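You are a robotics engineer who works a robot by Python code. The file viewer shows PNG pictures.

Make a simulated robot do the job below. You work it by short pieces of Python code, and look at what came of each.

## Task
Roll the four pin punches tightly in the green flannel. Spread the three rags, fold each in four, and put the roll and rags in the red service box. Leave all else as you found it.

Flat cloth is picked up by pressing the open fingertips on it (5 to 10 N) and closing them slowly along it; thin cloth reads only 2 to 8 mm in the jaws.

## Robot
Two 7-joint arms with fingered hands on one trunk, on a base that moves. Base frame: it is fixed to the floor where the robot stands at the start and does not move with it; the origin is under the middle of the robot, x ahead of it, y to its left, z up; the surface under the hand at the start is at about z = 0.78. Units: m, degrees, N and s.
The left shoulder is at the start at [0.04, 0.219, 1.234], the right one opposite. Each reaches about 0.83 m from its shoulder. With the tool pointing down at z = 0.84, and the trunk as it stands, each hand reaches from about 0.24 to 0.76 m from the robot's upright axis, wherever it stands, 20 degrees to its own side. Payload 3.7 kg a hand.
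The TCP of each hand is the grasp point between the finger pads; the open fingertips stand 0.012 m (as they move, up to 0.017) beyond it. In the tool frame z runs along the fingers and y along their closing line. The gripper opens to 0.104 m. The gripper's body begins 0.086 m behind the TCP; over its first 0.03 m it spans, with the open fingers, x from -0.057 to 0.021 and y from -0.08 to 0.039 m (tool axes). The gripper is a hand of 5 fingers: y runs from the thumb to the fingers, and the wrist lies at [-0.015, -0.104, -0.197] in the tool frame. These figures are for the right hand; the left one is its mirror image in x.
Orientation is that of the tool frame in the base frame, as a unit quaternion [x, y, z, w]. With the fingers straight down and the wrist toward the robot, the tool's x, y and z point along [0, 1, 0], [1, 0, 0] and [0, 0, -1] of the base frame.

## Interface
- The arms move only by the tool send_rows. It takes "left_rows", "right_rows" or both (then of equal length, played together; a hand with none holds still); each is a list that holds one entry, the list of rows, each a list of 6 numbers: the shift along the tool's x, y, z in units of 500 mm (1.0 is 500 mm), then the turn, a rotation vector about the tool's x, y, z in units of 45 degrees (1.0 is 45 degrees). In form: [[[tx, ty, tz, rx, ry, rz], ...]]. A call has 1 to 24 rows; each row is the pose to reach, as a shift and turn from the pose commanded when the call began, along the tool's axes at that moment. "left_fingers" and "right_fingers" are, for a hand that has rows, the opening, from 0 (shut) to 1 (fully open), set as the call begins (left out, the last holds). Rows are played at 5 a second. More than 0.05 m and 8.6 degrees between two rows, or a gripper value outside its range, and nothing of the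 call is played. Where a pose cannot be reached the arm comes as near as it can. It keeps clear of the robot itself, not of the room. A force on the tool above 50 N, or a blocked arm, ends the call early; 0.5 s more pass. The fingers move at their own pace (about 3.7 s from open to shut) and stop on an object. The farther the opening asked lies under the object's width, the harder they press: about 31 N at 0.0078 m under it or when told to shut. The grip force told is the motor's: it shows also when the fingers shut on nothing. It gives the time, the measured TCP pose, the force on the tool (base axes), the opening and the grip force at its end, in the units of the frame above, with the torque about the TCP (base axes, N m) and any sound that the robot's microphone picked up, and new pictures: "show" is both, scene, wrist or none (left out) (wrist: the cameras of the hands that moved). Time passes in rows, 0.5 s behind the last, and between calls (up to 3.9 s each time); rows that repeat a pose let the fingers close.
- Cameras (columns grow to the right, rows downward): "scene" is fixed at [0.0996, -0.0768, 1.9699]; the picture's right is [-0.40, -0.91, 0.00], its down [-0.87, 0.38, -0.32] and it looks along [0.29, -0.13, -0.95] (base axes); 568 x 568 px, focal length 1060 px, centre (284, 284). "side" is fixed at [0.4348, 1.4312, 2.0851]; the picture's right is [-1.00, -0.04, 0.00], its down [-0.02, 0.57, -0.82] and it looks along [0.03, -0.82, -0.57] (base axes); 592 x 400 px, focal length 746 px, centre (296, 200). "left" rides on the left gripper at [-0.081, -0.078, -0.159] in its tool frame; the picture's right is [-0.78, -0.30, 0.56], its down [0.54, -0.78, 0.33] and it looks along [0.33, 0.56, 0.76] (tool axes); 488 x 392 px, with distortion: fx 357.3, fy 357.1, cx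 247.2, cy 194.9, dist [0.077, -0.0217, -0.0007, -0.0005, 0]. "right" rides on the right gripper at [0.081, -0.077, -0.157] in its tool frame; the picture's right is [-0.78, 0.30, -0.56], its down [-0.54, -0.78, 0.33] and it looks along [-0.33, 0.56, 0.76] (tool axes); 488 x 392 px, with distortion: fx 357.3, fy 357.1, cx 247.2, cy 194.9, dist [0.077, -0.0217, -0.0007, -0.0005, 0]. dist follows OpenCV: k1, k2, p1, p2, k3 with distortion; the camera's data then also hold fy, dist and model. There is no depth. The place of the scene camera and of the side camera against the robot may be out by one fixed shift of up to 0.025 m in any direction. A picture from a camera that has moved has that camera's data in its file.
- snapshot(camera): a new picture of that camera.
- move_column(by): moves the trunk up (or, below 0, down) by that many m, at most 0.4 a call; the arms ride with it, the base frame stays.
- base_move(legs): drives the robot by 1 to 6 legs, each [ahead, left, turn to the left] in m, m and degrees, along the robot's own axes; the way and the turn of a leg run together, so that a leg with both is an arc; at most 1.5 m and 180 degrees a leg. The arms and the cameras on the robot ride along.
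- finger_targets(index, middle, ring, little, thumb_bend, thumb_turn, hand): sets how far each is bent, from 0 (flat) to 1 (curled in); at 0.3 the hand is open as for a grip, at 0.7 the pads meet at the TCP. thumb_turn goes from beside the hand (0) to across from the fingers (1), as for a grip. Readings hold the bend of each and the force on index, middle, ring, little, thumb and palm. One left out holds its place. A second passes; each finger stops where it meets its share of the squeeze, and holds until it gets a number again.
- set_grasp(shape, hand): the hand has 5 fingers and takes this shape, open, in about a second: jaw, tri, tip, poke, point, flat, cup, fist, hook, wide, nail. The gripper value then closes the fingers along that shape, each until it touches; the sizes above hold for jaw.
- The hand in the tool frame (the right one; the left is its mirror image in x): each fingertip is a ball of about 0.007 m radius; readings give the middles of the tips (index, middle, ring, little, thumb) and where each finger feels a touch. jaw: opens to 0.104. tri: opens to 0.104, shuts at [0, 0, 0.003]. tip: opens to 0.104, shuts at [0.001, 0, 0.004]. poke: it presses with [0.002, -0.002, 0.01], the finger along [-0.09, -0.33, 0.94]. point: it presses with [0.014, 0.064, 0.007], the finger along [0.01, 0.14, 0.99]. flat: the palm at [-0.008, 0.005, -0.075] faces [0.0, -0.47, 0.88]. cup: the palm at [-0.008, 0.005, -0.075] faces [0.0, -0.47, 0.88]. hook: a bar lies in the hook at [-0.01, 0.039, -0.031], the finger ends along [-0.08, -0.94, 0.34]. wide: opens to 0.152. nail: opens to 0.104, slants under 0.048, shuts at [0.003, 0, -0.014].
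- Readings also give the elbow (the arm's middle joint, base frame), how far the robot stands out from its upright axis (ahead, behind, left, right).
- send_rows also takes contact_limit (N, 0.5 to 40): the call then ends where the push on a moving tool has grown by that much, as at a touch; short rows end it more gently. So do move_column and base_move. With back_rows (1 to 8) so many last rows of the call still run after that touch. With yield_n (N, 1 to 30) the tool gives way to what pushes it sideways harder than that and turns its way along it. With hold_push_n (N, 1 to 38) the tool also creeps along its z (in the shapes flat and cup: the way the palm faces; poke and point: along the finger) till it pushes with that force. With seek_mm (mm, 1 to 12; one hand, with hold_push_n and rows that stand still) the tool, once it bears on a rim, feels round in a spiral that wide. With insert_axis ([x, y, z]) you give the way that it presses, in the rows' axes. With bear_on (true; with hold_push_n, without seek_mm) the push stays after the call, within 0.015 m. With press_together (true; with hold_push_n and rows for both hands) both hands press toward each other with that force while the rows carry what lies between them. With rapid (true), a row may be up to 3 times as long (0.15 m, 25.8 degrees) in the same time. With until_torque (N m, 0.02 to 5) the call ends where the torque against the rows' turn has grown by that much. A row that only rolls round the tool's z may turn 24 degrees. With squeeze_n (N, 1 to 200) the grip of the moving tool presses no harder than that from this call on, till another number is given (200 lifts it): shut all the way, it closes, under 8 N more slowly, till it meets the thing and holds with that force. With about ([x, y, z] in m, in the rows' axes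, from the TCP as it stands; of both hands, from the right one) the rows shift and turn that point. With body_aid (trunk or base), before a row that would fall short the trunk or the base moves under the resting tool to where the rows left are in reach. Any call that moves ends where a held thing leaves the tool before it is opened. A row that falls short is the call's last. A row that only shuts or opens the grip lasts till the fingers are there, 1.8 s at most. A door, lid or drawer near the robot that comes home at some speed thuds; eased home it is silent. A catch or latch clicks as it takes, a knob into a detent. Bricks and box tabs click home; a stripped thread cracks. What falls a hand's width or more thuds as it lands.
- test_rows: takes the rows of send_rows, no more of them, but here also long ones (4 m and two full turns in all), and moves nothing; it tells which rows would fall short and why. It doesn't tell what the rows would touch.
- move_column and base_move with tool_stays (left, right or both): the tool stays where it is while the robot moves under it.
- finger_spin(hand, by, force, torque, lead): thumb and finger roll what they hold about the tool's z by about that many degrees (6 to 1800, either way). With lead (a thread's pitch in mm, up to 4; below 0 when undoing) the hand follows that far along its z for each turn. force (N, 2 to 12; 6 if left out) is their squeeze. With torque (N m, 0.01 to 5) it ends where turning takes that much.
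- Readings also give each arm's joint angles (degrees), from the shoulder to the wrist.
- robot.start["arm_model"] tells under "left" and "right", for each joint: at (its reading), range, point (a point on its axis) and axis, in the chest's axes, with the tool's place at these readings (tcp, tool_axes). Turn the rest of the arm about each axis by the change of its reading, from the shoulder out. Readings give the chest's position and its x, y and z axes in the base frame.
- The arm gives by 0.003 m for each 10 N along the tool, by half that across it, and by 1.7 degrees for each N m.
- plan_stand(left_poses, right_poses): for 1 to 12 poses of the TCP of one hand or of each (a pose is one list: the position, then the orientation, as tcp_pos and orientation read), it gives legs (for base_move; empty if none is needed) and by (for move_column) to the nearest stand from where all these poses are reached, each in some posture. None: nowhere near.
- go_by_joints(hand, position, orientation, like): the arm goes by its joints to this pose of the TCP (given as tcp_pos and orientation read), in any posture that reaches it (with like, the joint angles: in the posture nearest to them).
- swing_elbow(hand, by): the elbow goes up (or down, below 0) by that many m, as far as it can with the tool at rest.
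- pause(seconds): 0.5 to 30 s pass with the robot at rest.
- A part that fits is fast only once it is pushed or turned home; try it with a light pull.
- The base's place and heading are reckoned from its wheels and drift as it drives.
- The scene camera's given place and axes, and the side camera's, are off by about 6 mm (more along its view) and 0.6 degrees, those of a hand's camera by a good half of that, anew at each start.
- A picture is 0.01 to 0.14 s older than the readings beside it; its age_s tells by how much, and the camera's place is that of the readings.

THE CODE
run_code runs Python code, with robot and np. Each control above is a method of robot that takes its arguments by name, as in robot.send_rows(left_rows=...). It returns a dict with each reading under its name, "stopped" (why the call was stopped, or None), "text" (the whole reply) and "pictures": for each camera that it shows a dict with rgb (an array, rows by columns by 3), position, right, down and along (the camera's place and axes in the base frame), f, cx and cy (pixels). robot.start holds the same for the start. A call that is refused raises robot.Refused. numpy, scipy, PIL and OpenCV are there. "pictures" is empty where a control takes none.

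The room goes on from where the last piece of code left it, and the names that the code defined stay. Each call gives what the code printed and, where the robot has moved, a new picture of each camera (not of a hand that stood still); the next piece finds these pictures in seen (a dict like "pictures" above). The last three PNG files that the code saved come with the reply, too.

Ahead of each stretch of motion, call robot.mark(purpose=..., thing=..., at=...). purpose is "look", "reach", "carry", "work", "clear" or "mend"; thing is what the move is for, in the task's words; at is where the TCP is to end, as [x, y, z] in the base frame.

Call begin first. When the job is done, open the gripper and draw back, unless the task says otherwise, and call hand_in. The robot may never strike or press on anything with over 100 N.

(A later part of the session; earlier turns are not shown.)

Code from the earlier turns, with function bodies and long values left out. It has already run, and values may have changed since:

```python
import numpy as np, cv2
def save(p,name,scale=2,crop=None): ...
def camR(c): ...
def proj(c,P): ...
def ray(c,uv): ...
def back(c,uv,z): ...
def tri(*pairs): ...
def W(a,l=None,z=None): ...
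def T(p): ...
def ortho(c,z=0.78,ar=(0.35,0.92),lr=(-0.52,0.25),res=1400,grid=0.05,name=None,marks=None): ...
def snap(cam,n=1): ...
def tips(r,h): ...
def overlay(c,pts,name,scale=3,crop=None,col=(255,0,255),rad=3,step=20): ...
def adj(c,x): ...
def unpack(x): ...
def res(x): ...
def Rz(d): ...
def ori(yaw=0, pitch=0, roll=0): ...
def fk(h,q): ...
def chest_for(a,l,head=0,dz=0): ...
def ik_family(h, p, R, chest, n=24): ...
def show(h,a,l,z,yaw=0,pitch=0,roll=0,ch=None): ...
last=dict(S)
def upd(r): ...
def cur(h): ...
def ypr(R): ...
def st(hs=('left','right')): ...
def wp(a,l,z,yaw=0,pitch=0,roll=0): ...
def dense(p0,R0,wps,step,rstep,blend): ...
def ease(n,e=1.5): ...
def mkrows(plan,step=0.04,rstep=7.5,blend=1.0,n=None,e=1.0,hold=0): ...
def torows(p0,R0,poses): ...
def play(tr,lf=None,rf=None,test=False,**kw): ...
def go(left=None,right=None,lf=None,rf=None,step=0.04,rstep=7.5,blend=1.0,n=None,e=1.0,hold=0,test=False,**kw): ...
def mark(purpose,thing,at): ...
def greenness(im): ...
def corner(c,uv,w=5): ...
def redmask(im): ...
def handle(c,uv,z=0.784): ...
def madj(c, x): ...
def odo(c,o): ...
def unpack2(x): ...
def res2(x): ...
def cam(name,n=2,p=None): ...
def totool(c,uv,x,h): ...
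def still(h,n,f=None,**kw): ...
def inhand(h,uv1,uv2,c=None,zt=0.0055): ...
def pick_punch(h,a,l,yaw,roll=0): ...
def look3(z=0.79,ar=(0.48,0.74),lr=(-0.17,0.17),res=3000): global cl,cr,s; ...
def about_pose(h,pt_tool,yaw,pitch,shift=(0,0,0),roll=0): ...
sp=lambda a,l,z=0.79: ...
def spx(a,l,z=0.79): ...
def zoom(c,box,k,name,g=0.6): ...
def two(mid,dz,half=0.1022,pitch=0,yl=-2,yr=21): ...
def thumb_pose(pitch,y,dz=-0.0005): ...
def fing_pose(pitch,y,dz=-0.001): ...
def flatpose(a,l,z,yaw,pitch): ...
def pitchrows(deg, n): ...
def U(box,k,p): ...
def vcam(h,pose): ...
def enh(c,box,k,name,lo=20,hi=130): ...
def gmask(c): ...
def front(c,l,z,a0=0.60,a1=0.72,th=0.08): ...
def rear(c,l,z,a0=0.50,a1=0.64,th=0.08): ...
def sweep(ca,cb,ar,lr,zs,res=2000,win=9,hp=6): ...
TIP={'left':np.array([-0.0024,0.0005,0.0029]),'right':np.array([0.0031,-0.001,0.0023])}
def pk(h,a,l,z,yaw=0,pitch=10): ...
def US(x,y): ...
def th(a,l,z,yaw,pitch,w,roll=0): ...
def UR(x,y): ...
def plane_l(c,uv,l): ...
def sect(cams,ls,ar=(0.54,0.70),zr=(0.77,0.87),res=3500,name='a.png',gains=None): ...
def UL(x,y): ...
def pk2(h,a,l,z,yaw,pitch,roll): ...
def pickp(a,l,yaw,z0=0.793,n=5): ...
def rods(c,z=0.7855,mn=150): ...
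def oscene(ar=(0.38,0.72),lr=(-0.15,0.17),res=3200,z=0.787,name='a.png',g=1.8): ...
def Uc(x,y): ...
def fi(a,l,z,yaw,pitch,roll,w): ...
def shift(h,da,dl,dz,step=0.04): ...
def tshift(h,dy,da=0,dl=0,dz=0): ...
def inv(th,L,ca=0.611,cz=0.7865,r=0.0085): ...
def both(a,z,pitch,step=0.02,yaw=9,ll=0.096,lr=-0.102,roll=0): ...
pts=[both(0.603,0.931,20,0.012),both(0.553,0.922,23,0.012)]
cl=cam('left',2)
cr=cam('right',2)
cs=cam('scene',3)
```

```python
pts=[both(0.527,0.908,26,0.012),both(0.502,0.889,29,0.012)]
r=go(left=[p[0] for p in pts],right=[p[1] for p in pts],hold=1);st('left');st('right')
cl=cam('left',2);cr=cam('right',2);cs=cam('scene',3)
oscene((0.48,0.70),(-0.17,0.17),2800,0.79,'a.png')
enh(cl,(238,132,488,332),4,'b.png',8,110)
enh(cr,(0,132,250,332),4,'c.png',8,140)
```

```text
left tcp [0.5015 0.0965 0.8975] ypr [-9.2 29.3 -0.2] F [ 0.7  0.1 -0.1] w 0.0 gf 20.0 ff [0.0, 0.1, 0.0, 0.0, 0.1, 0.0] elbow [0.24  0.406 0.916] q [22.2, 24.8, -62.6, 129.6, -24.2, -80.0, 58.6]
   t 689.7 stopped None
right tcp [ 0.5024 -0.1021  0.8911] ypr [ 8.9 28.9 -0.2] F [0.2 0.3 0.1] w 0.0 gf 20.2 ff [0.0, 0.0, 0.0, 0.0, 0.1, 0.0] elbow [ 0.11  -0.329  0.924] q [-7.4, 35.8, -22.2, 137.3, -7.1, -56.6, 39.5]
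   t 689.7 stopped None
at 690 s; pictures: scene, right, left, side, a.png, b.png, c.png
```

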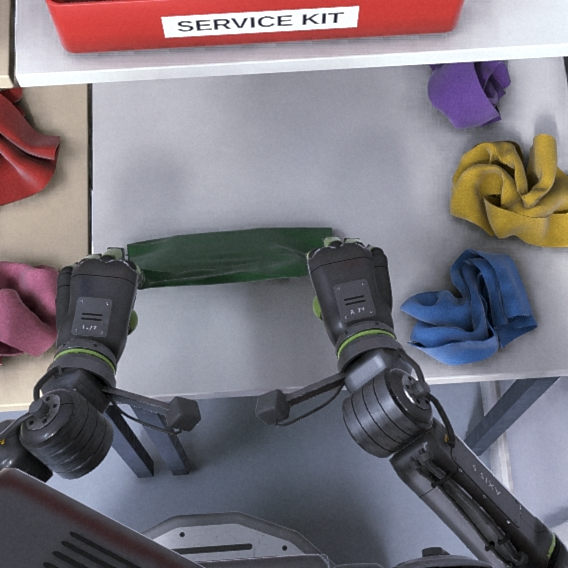

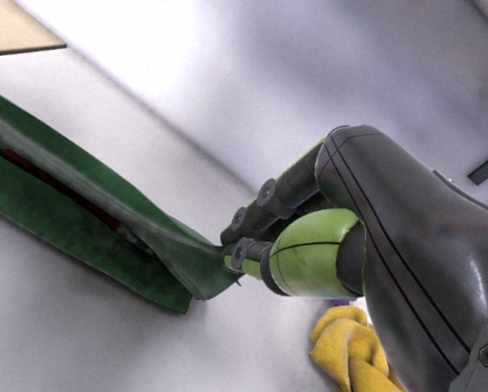

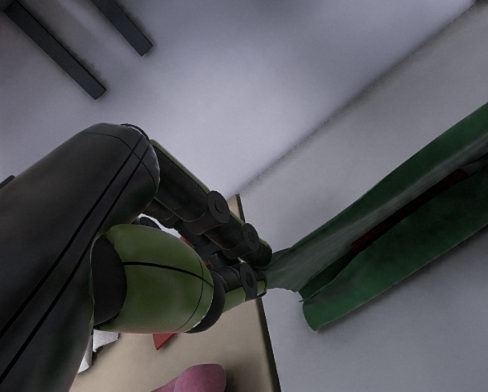

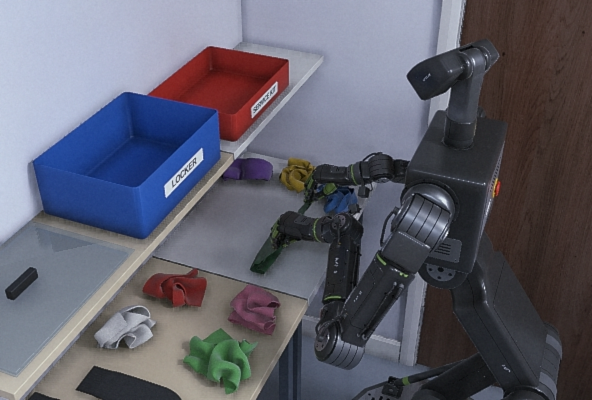

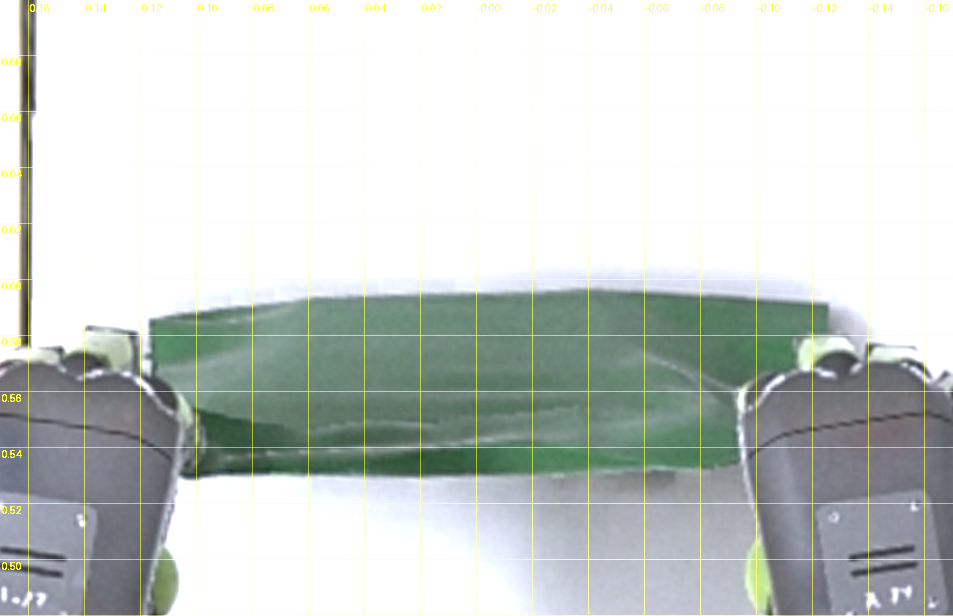

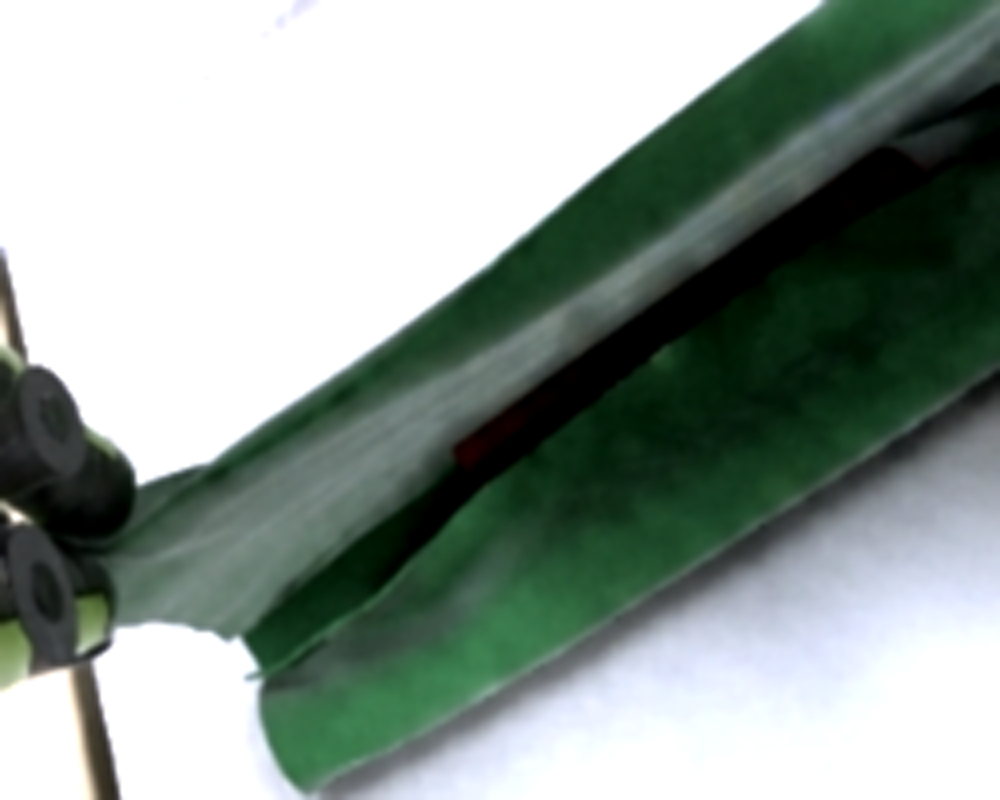

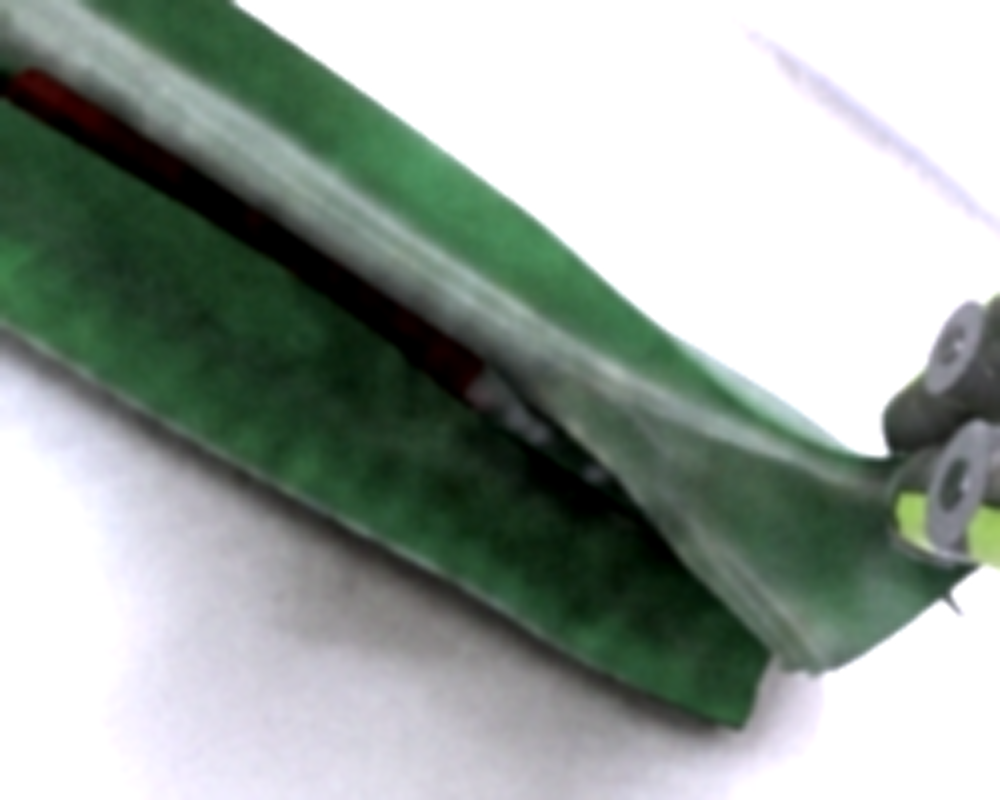

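```python
print(T(tri((cl,(354,247)),(cr,(5,153)))[0]).round(4),T(tri((cl,(463,172)),(cr,(120,229.5)))[0]).round(4))
for z in (0.795,0.80,0.805): print(z,T(back(cl,(354,247),z)).round(4),T(back(cr,(120,229.5),z)).round(4))
print('rear bend',[T(back(cl,uv,0.783)).round(4) for uv in [(400,278),(470,234)]],[T(back(cr,uv,0.783)).round(4) for uv in [(25,228),(100,272)]])
enh(cl,(320,150,488,290),6,'a.png',3,60)
enh(cr,(0,132,200,272),5,'b.png',3,80)
```

```text
[0.5772 0.0527 0.7984] [ 0.5823 -0.0438  0.7945]
0.795 [0.5844 0.0531 0.795 ] [ 0.5786 -0.0437  0.795 ]
0.8 [0.5785 0.0527 0.8   ] [ 0.5726 -0.0438  0.8   ]
0.805 [0.5725 0.0523 0.805 ] [ 0.5666 -0.0438  0.805 ]
rear bend [array([0.5445, 0.0398, 0.783 ]), array([ 0.544 , -0.0144,  0.783 ])] [array([0.5402, 0.0058, 0.783 ]), array([ 0.5426, -0.0517,  0.783 ])]
at 690 s; pictures: a.png, b.png
```

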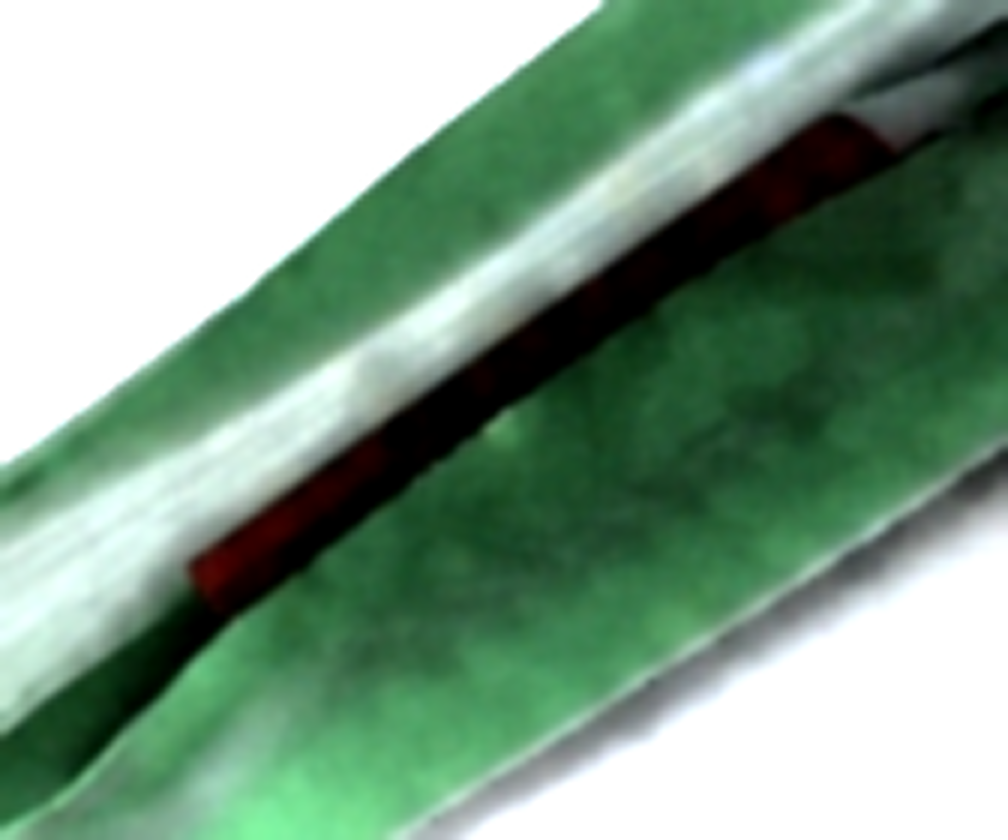

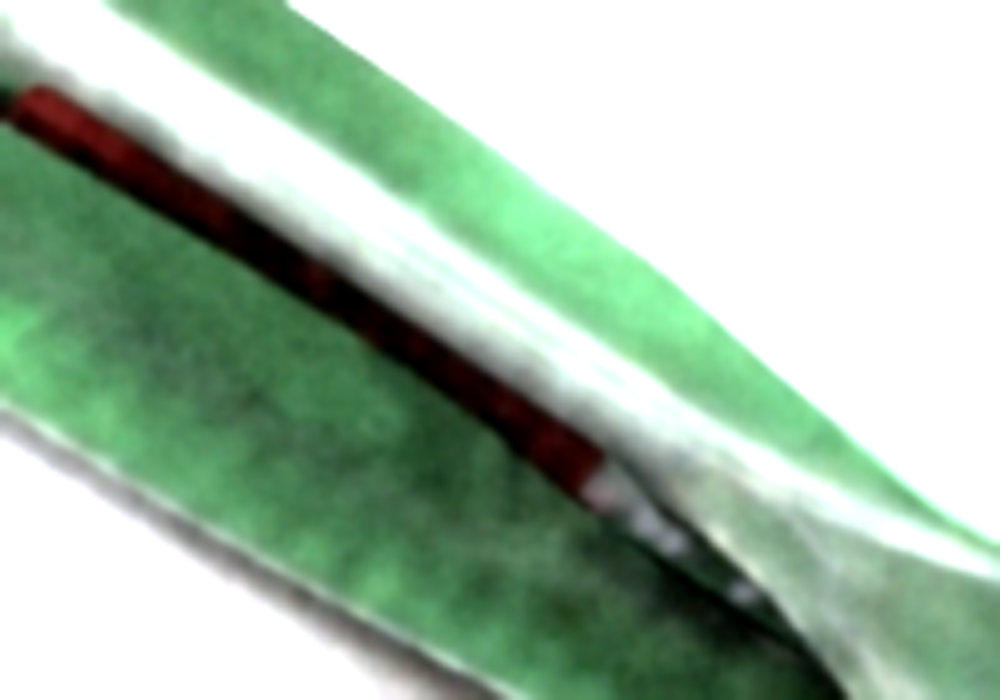

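```python
mark('work','green flannel',[0.465,0.096,0.80])
pts=[both(0.481,0.864,32,0.012),both(0.467,0.837,35,0.012),both(0.462,0.812,36,0.012),both(0.464,0.7945,36,0.008)]
r=go(left=[p[0] for p in pts],right=[p[1] for p in pts],hold=1);st('left');st('right')
cl=cam('left',2);cr=cam('right',2);cs=cam('scene',3)
oscene((0.40,0.66),(-0.17,0.17),2800,0.79,'a.png')
enh(cl,(188,82,488,332),3.5,'b.png',8,130)
enh(cr,(0,82,300,332),3.5,'c.png',8,160)
```

```text
left tcp [0.4639 0.0951 0.8033] ypr [-8.7 36.  -0.2] F [ 0.5  0.3 -0.2] w 0.0 gf 19.8 ff [0.0, 0.1, 0.1, 0.1, 0.1, 0.1] elbow [0.175 0.42  0.902] q [9.8, 27.8, -70.5, 117.4, -51.0, -66.3, 77.9]
   t 693.1 stopped None
right tcp [ 0.4635 -0.1015  0.7976] ypr [ 9.2 36.2 -0.1] F [0.1 0.3 0.3] w 0.0 gf 19.7 ff [0.0, 0.1, 0.1, 0.1, 0.0, 0.1] elbow [ 0.005 -0.276  0.92 ] q [-28.0, 24.4, -16.6, 123.7, -34.3, -23.7, 49.3]
   t 693.1 stopped None
at 695 s; pictures: scene, right, left, side, a.png, b.png, c.png
```

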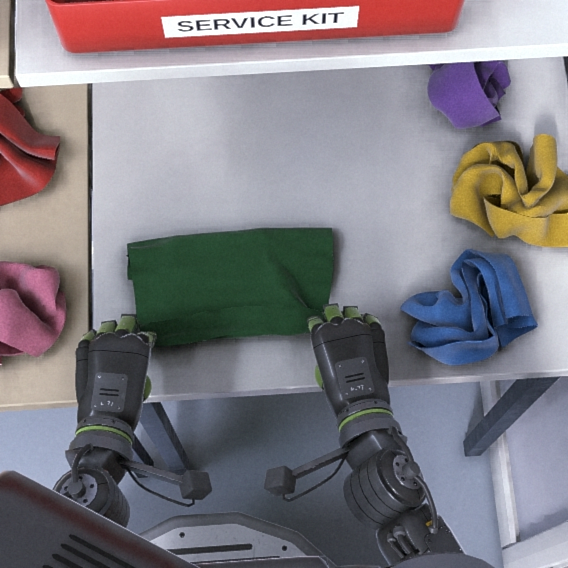

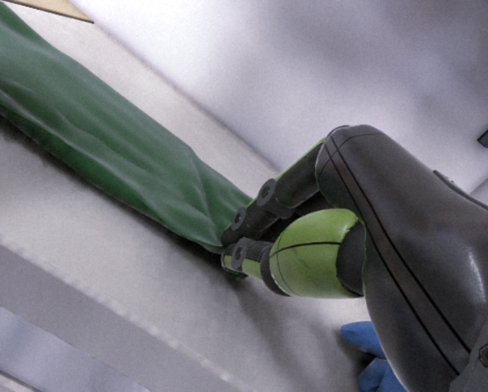

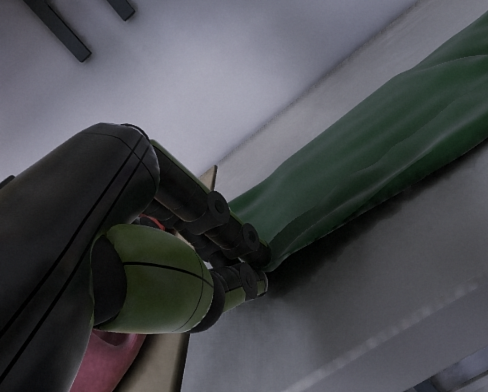

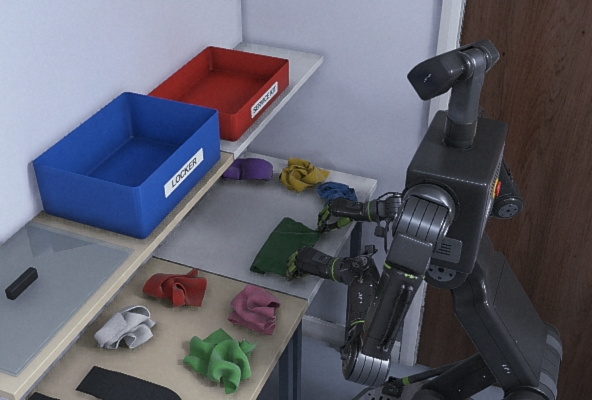

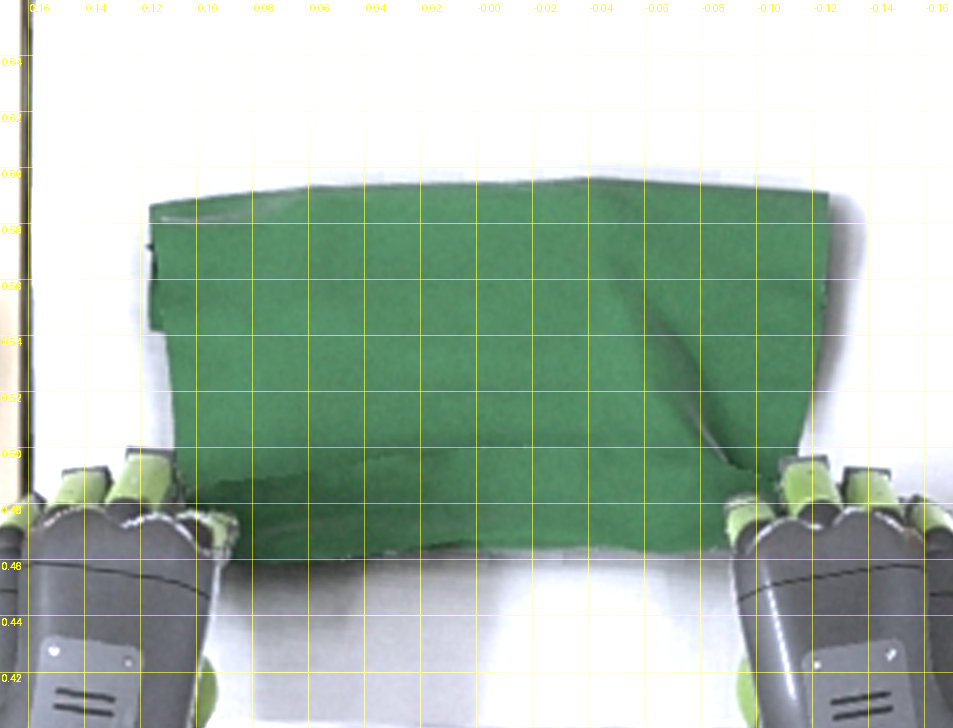

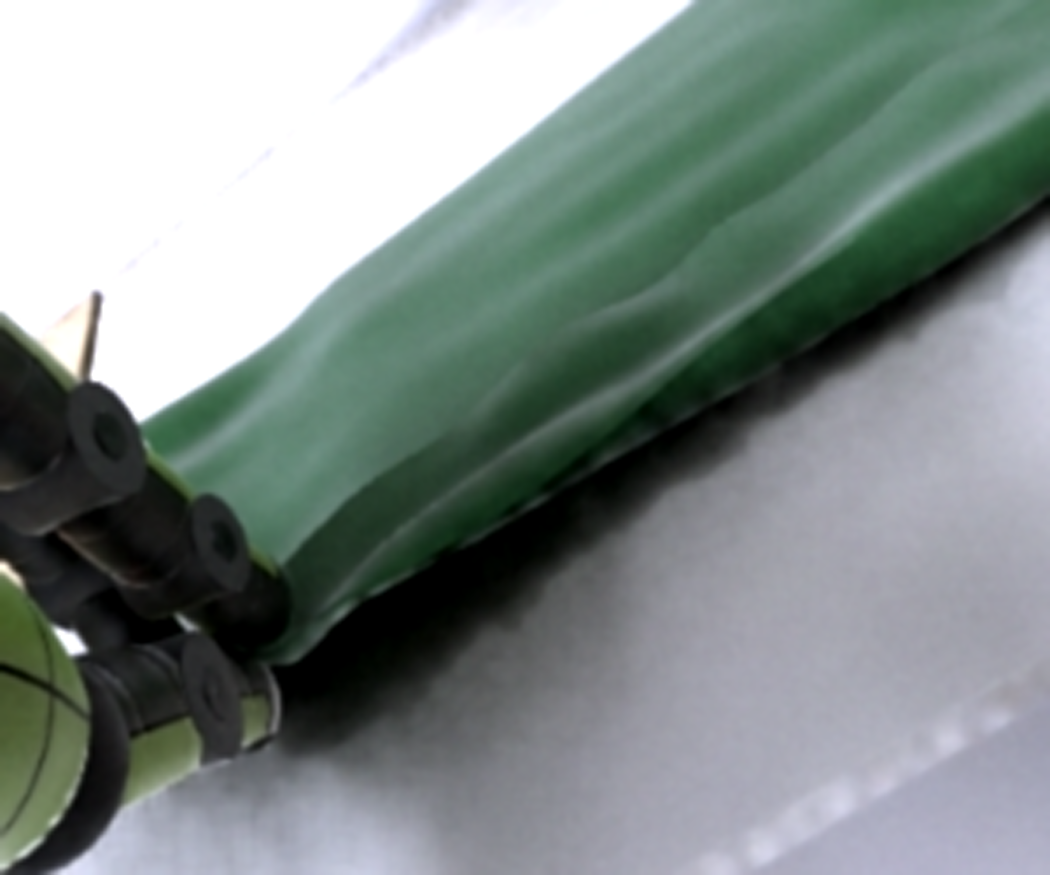

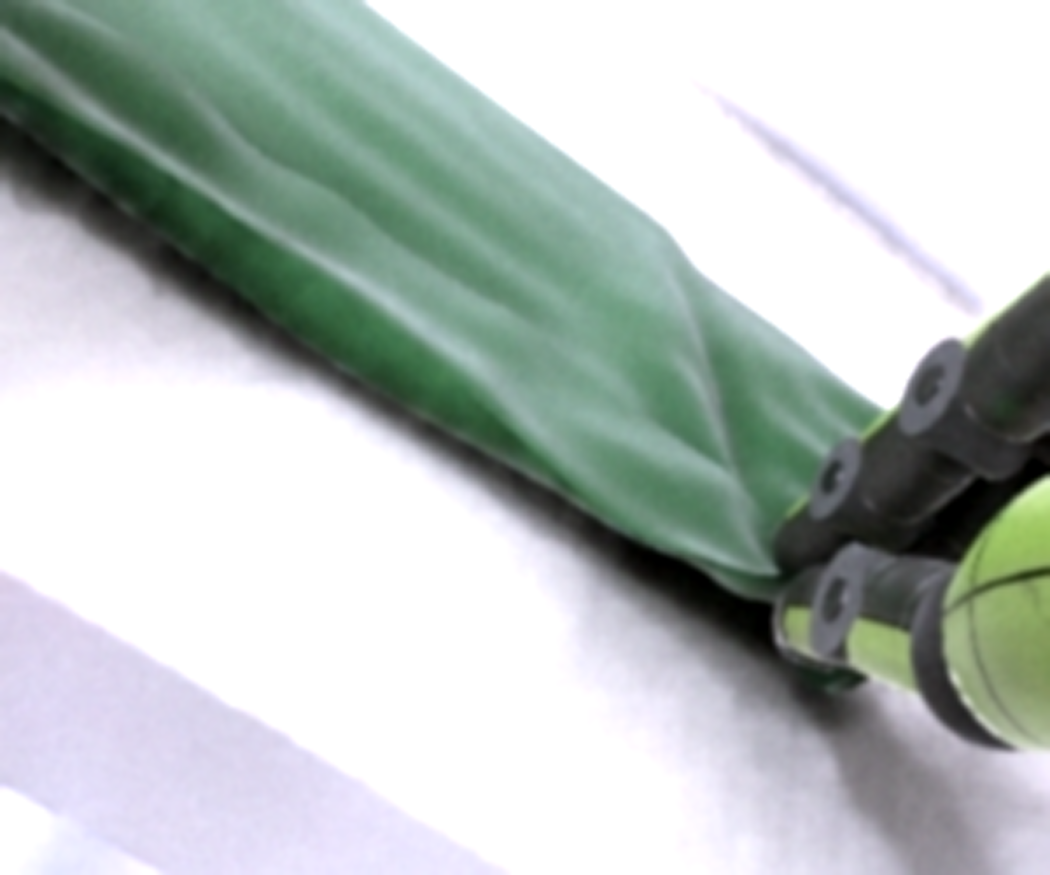

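```python
print(st('left')); print(st('right'))
```

```text
left tcp [0.4639 0.0951 0.8033] ypr [-8.7 36.  -0.2] F [ 0.5  0.3 -0.2] w 0.0 gf 19.8 ff [0.0, 0.1, 0.1, 0.1, 0.1, 0.1] elbow [0.175 0.42  0.902] q [9.8, 27.8, -70.5, 117.4, -51.0, -66.3, 77.9]
   t 693.1 stopped None
None
right tcp [ 0.4635 -0.1015  0.7976] ypr [ 9.2 36.2 -0.1] F [0.1 0.3 0.3] w 0.0 gf 19.7 ff [0.0, 0.1, 0.1, 0.1, 0.0, 0.1] elbow [ 0.005 -0.276  0.92 ] q [-28.0, 24.4, -16.6, 123.7, -34.3, -23.7, 49.3]
   t 693.1 stopped None
None
at 695 s; pictures: none, as the robot has not moved
```

```python
cs=cam('scene',3);cl=cam('left',3);cr=cam('right',3);cd=cam('side',3)
oscene((0.38,0.72),(-0.17,0.17),2800,0.787,'a.png')
zoom(cl,(0,0,488,392),2,'b.png');zoom(cr,(0,0,488,392),2,'c.png')
```

```text
at 699 s; pictures: a.png, b.png, c.png
```

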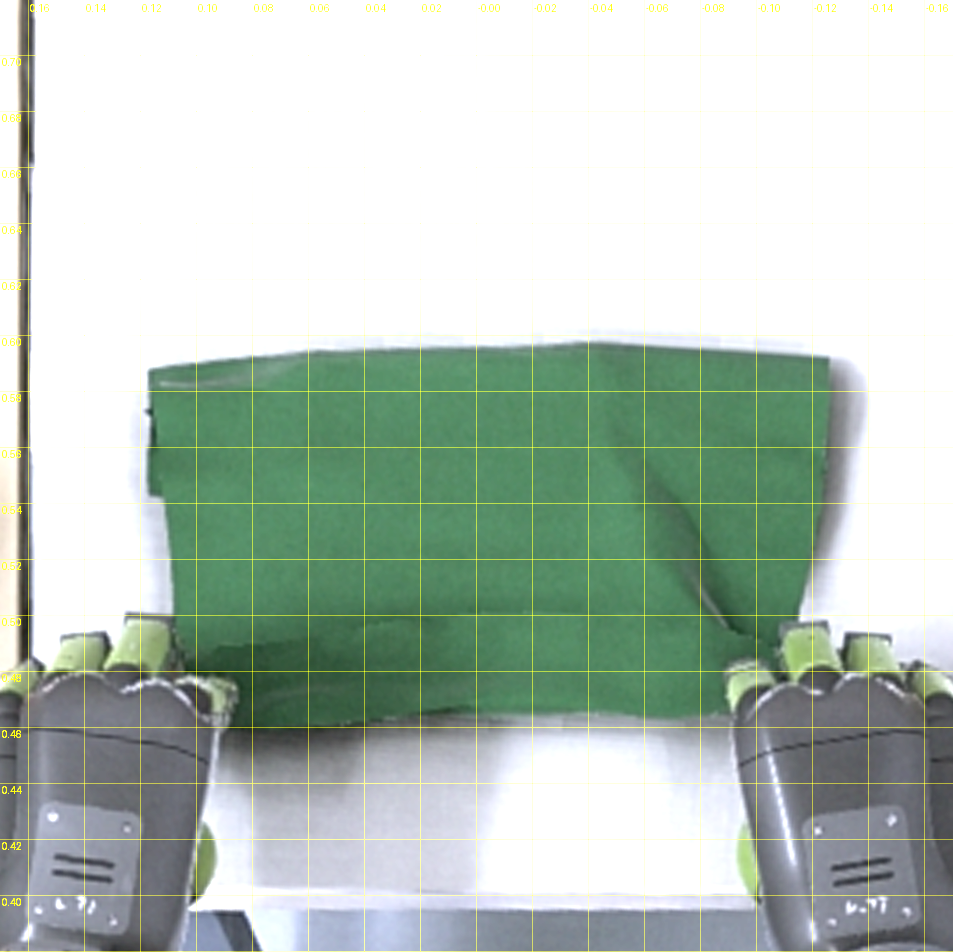

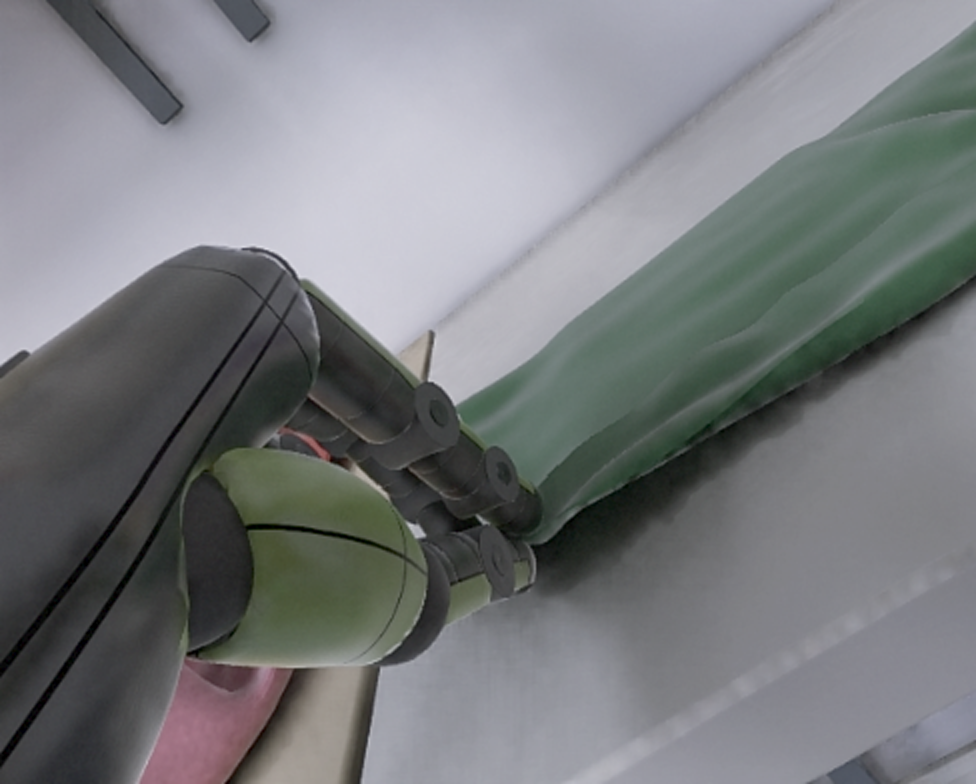

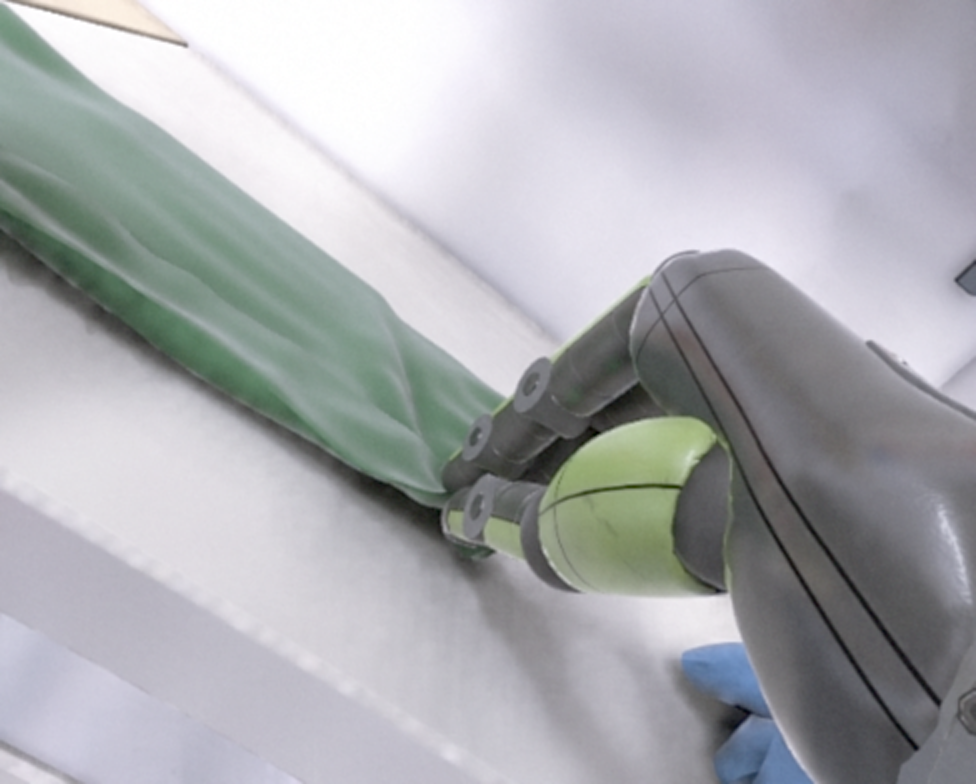

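```python
mark('clear','green flannel',[0.45,0.12,0.84])
go(left=shift('left',0.005,0,0.0),right=shift('right',0.005,0,0.0),lf=0.14,rf=0.14,n=2,hold=2)
st()
go(left=[shift('left',-0.012,0.008,0.018,0.012),wp(0.455,0.135,0.85,-30,30,-6)],right=[shift('right',-0.012,-0.008,0.018,0.012),wp(0.46,-0.17,0.89,0,25,0)],step=0.03)
st()
print(TIP)
cs=cam('scene',2)
oscene((0.38,0.72),(-0.17,0.17),2800,0.787,'a.png')
```

```text
left tcp [0.4692 0.095  0.8033] ypr [-8.7 36.  -0.2] F [0.6 0.3 0.2] w 0.0166 gf 0.0 ff [0.0, 0.1, 0.0, 0.0, 0.0, 0.1] elbow [0.179 0.419 0.902] q [10.4, 27.6, -70.1, 116.9, -50.4, -65.9, 77.8]
right tcp [ 0.4688 -0.1015  0.7983] ypr [ 9.3 36.3  0. ] F [-0.5  0.   1.4] w 0.0164 gf 0.1 ff [0.0, 0.0, 0.0, 0.0, 1.4, 0.1] elbow [ 0.011 -0.278  0.918] q [-26.8, 24.7, -17.0, 123.2, -33.5, -24.1, 49.2]
   t 700.1 stopped None
left tcp [0.4554 0.1353 0.8499] ypr [-30.3  30.1  -5.6] F [0.5 0.4 0.2] w 0.0164 gf 0.1 ff [0.0, 0.1, 0.1, 0.0, 0.0, 0.0] elbow [0.205 0.532 1.   ] q [23.1, 53.3, -69.7, 130.8, -19.4, -39.9, 71.9]
right tcp [ 0.4608 -0.1705  0.8888] ypr [-0.4 24.9  0.2] F [-0.3  0.2 -0.2] w 0.014 gf 0.0 ff [0.0, 0.0, 0.0, 0.0, 0.0, 0.0] elbow [ 0.058 -0.362  0.958] q [-21.1, 42.5, -10.0, 143.7, -6.5, -59.4, 47.0]
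   t 702.0 stopped None
{'left': array([-0.0024,  0.0005,  0.0029]), 'right': array([ 0.0031, -0.001 ,  0.0023])}
at 702 s; pictures: scene, right, left, side, a.png
```

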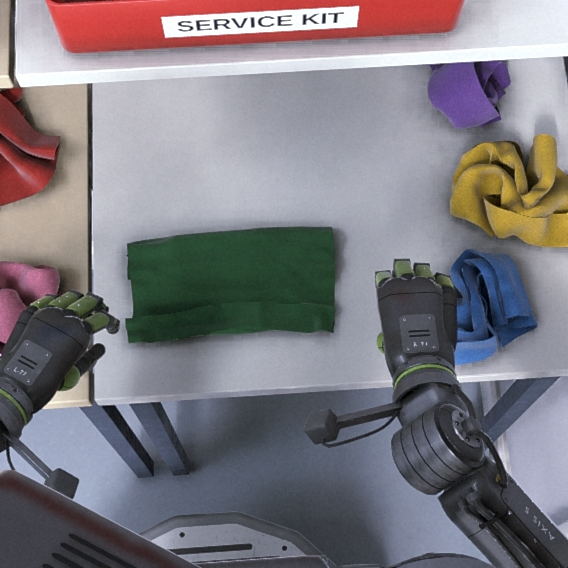

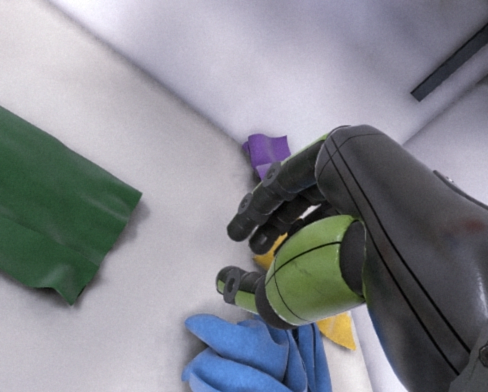

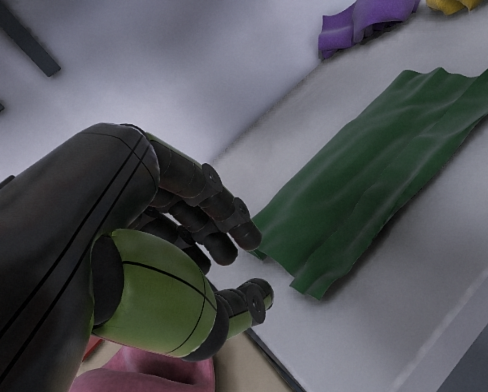

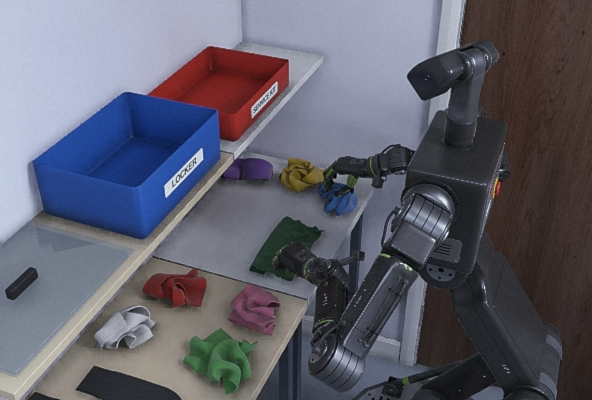

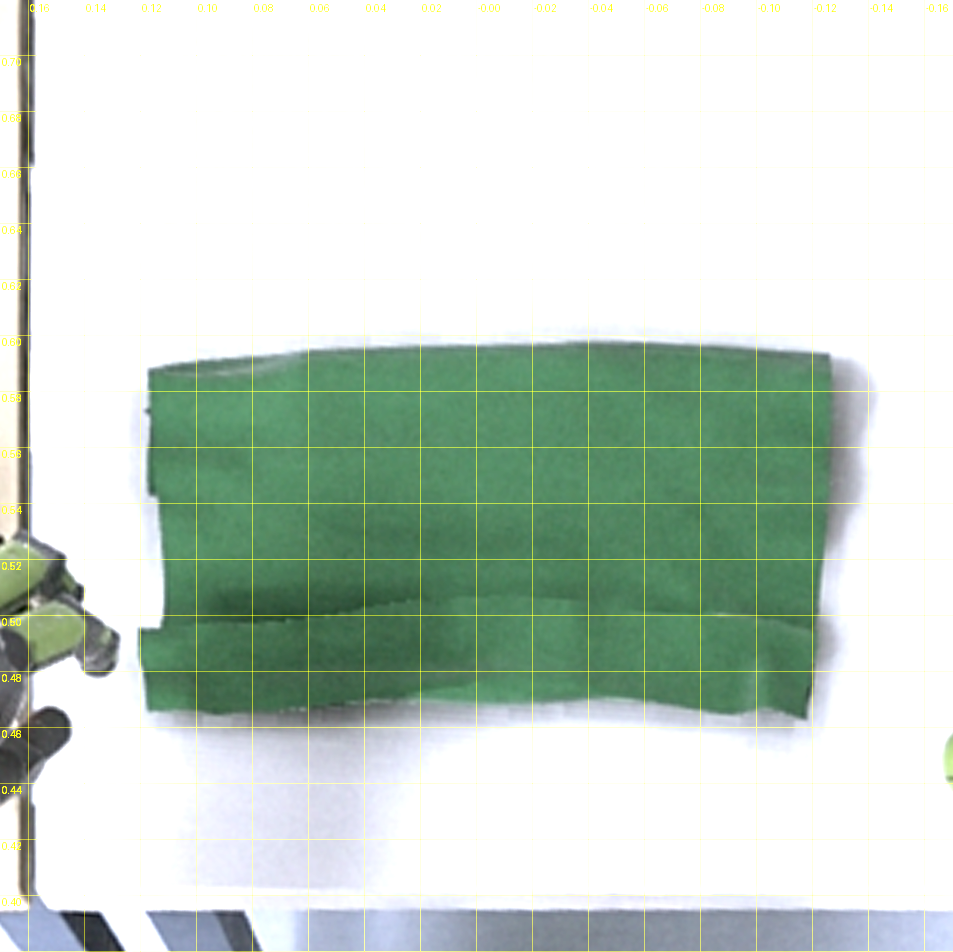

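```python
mark('reach','hem of the green flannel',[0.485,0.145,0.80])
upd(robot.set_grasp(shape='poke',hand='left'))
go(left=[pk2('left',0.487,0.147,0.803,-70,27,-16)],step=0.03,hold=1)
st('left'); print(T(tips(last,'left').T).T.round(4))
cl=cam('left',3);cs=cam('scene',2)
enh(cl,(180,130,460,392),3.5,'b.png',15,150)
oscene((0.38,0.72),(-0.17,0.17),2800,0.787,'a.png')
```

```text
left tcp [0.4895 0.1492 0.8042] ypr [-69.5  27.  -16.5] F [-0.   0.3  0.6] w 0.0 gf 0.1 ff [0.1, 0.0, 0.0, 0.0, 0.0, 0.1] elbow [0.341 0.505 1.111] q [73.7, 45.8, -118.3, 90.3, 4.9, 30.5, 69.2]
   t 706.3 stopped None
[[0.4875 0.1472 0.8021]
 [0.5024 0.1784 0.8398]
 [0.5168 0.1882 0.842 ]
 [0.5291 0.1957 0.8439]
 [0.4869 0.1712 0.8389]]
at 706 s; pictures: scene, left, side, b.png, a.png
```

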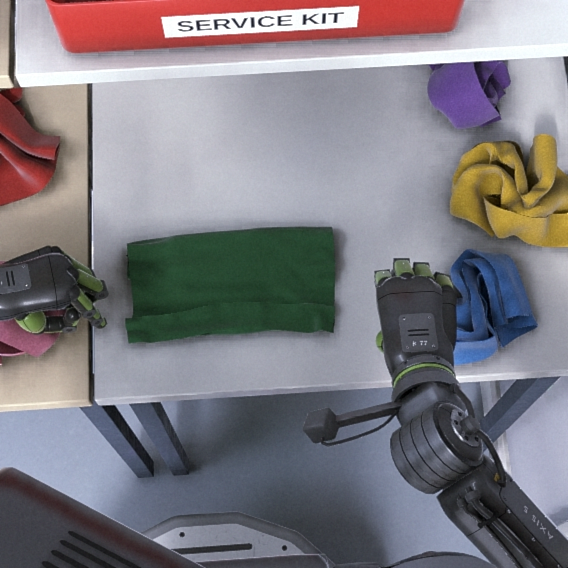

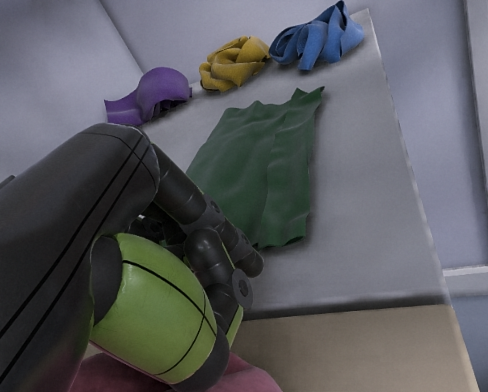

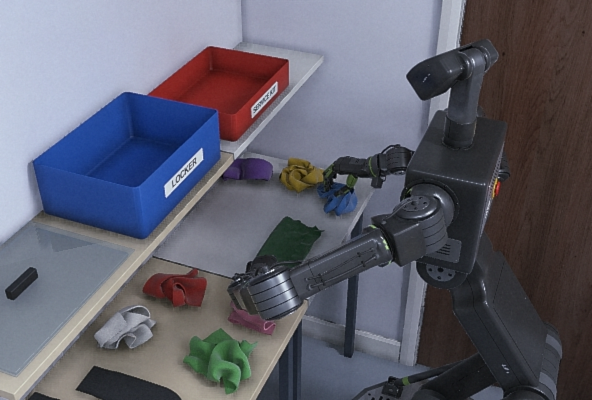

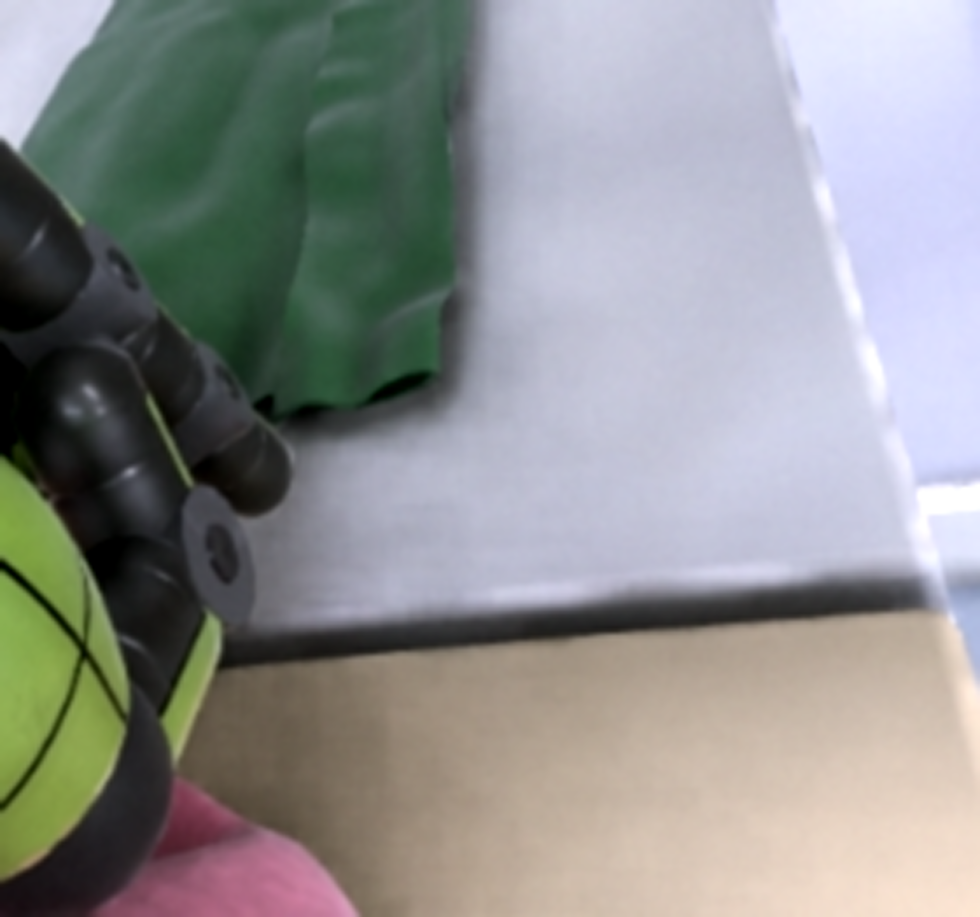

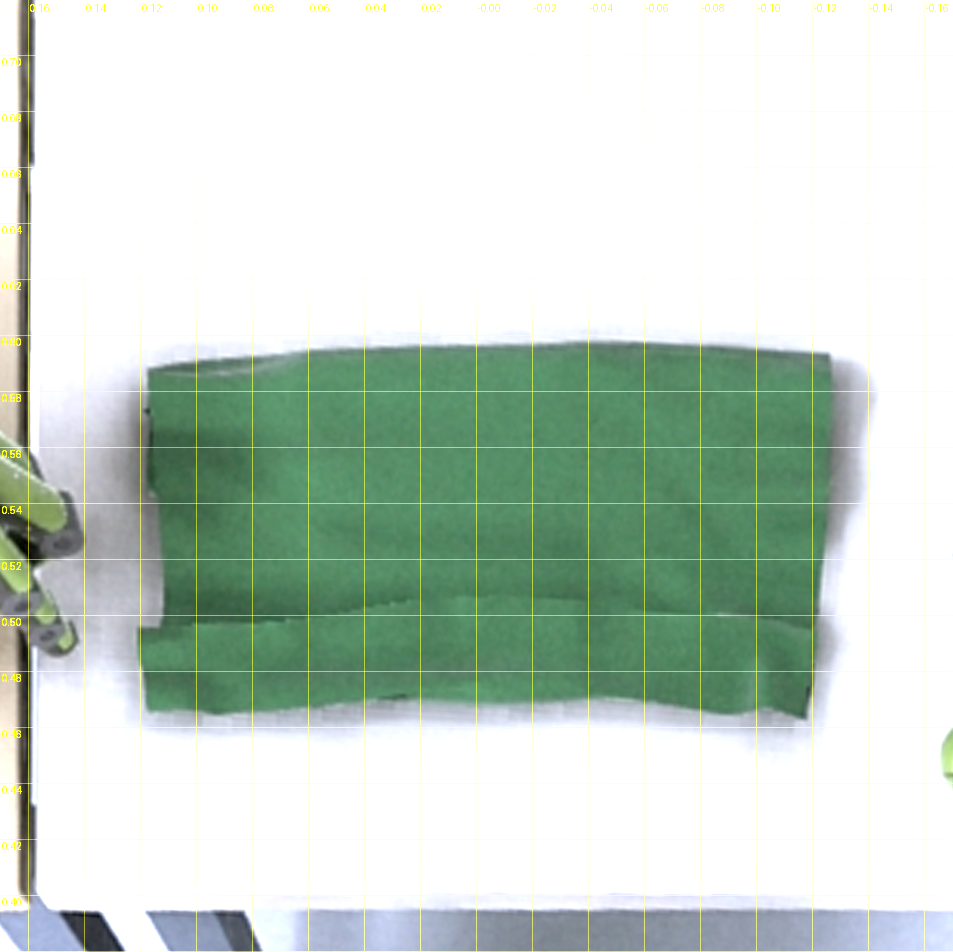

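```python
def spx(a,l,z=0.787): return proj(cs,W(a,l,z))
for (a,l),uv in [((0.4952,0.1205),(258.6,249.4)),((0.466,0.1178),(305.1,236.3)),((0.463,-0.118),(325,87))]:
    r=tri((cs,np.ravel(spx(a,l))),(cl,uv));print(T(r[0]).round(4),r[1:])
print(proj(cl,tips(last,'left')[0]))
enh(cl,(230,200,330,270),9,'b.png',10,110)
enh(cl,(200,70,340,200),7,'c.png',20,130)
```

```text
[0.4952 0.1206 0.7862] ([0.00023276403606451948, 0.00023276403606473336],)
[0.4654 0.1177 0.7873] ([0.0004497816455320762, 0.00044978164553216457],)
[ 0.4628 -0.1181  0.786 ] ([0.000488781616846407, 0.0004887816168465228],)
[[250.0226 262.4929]]
at 706 s; pictures: b.png, c.png
```

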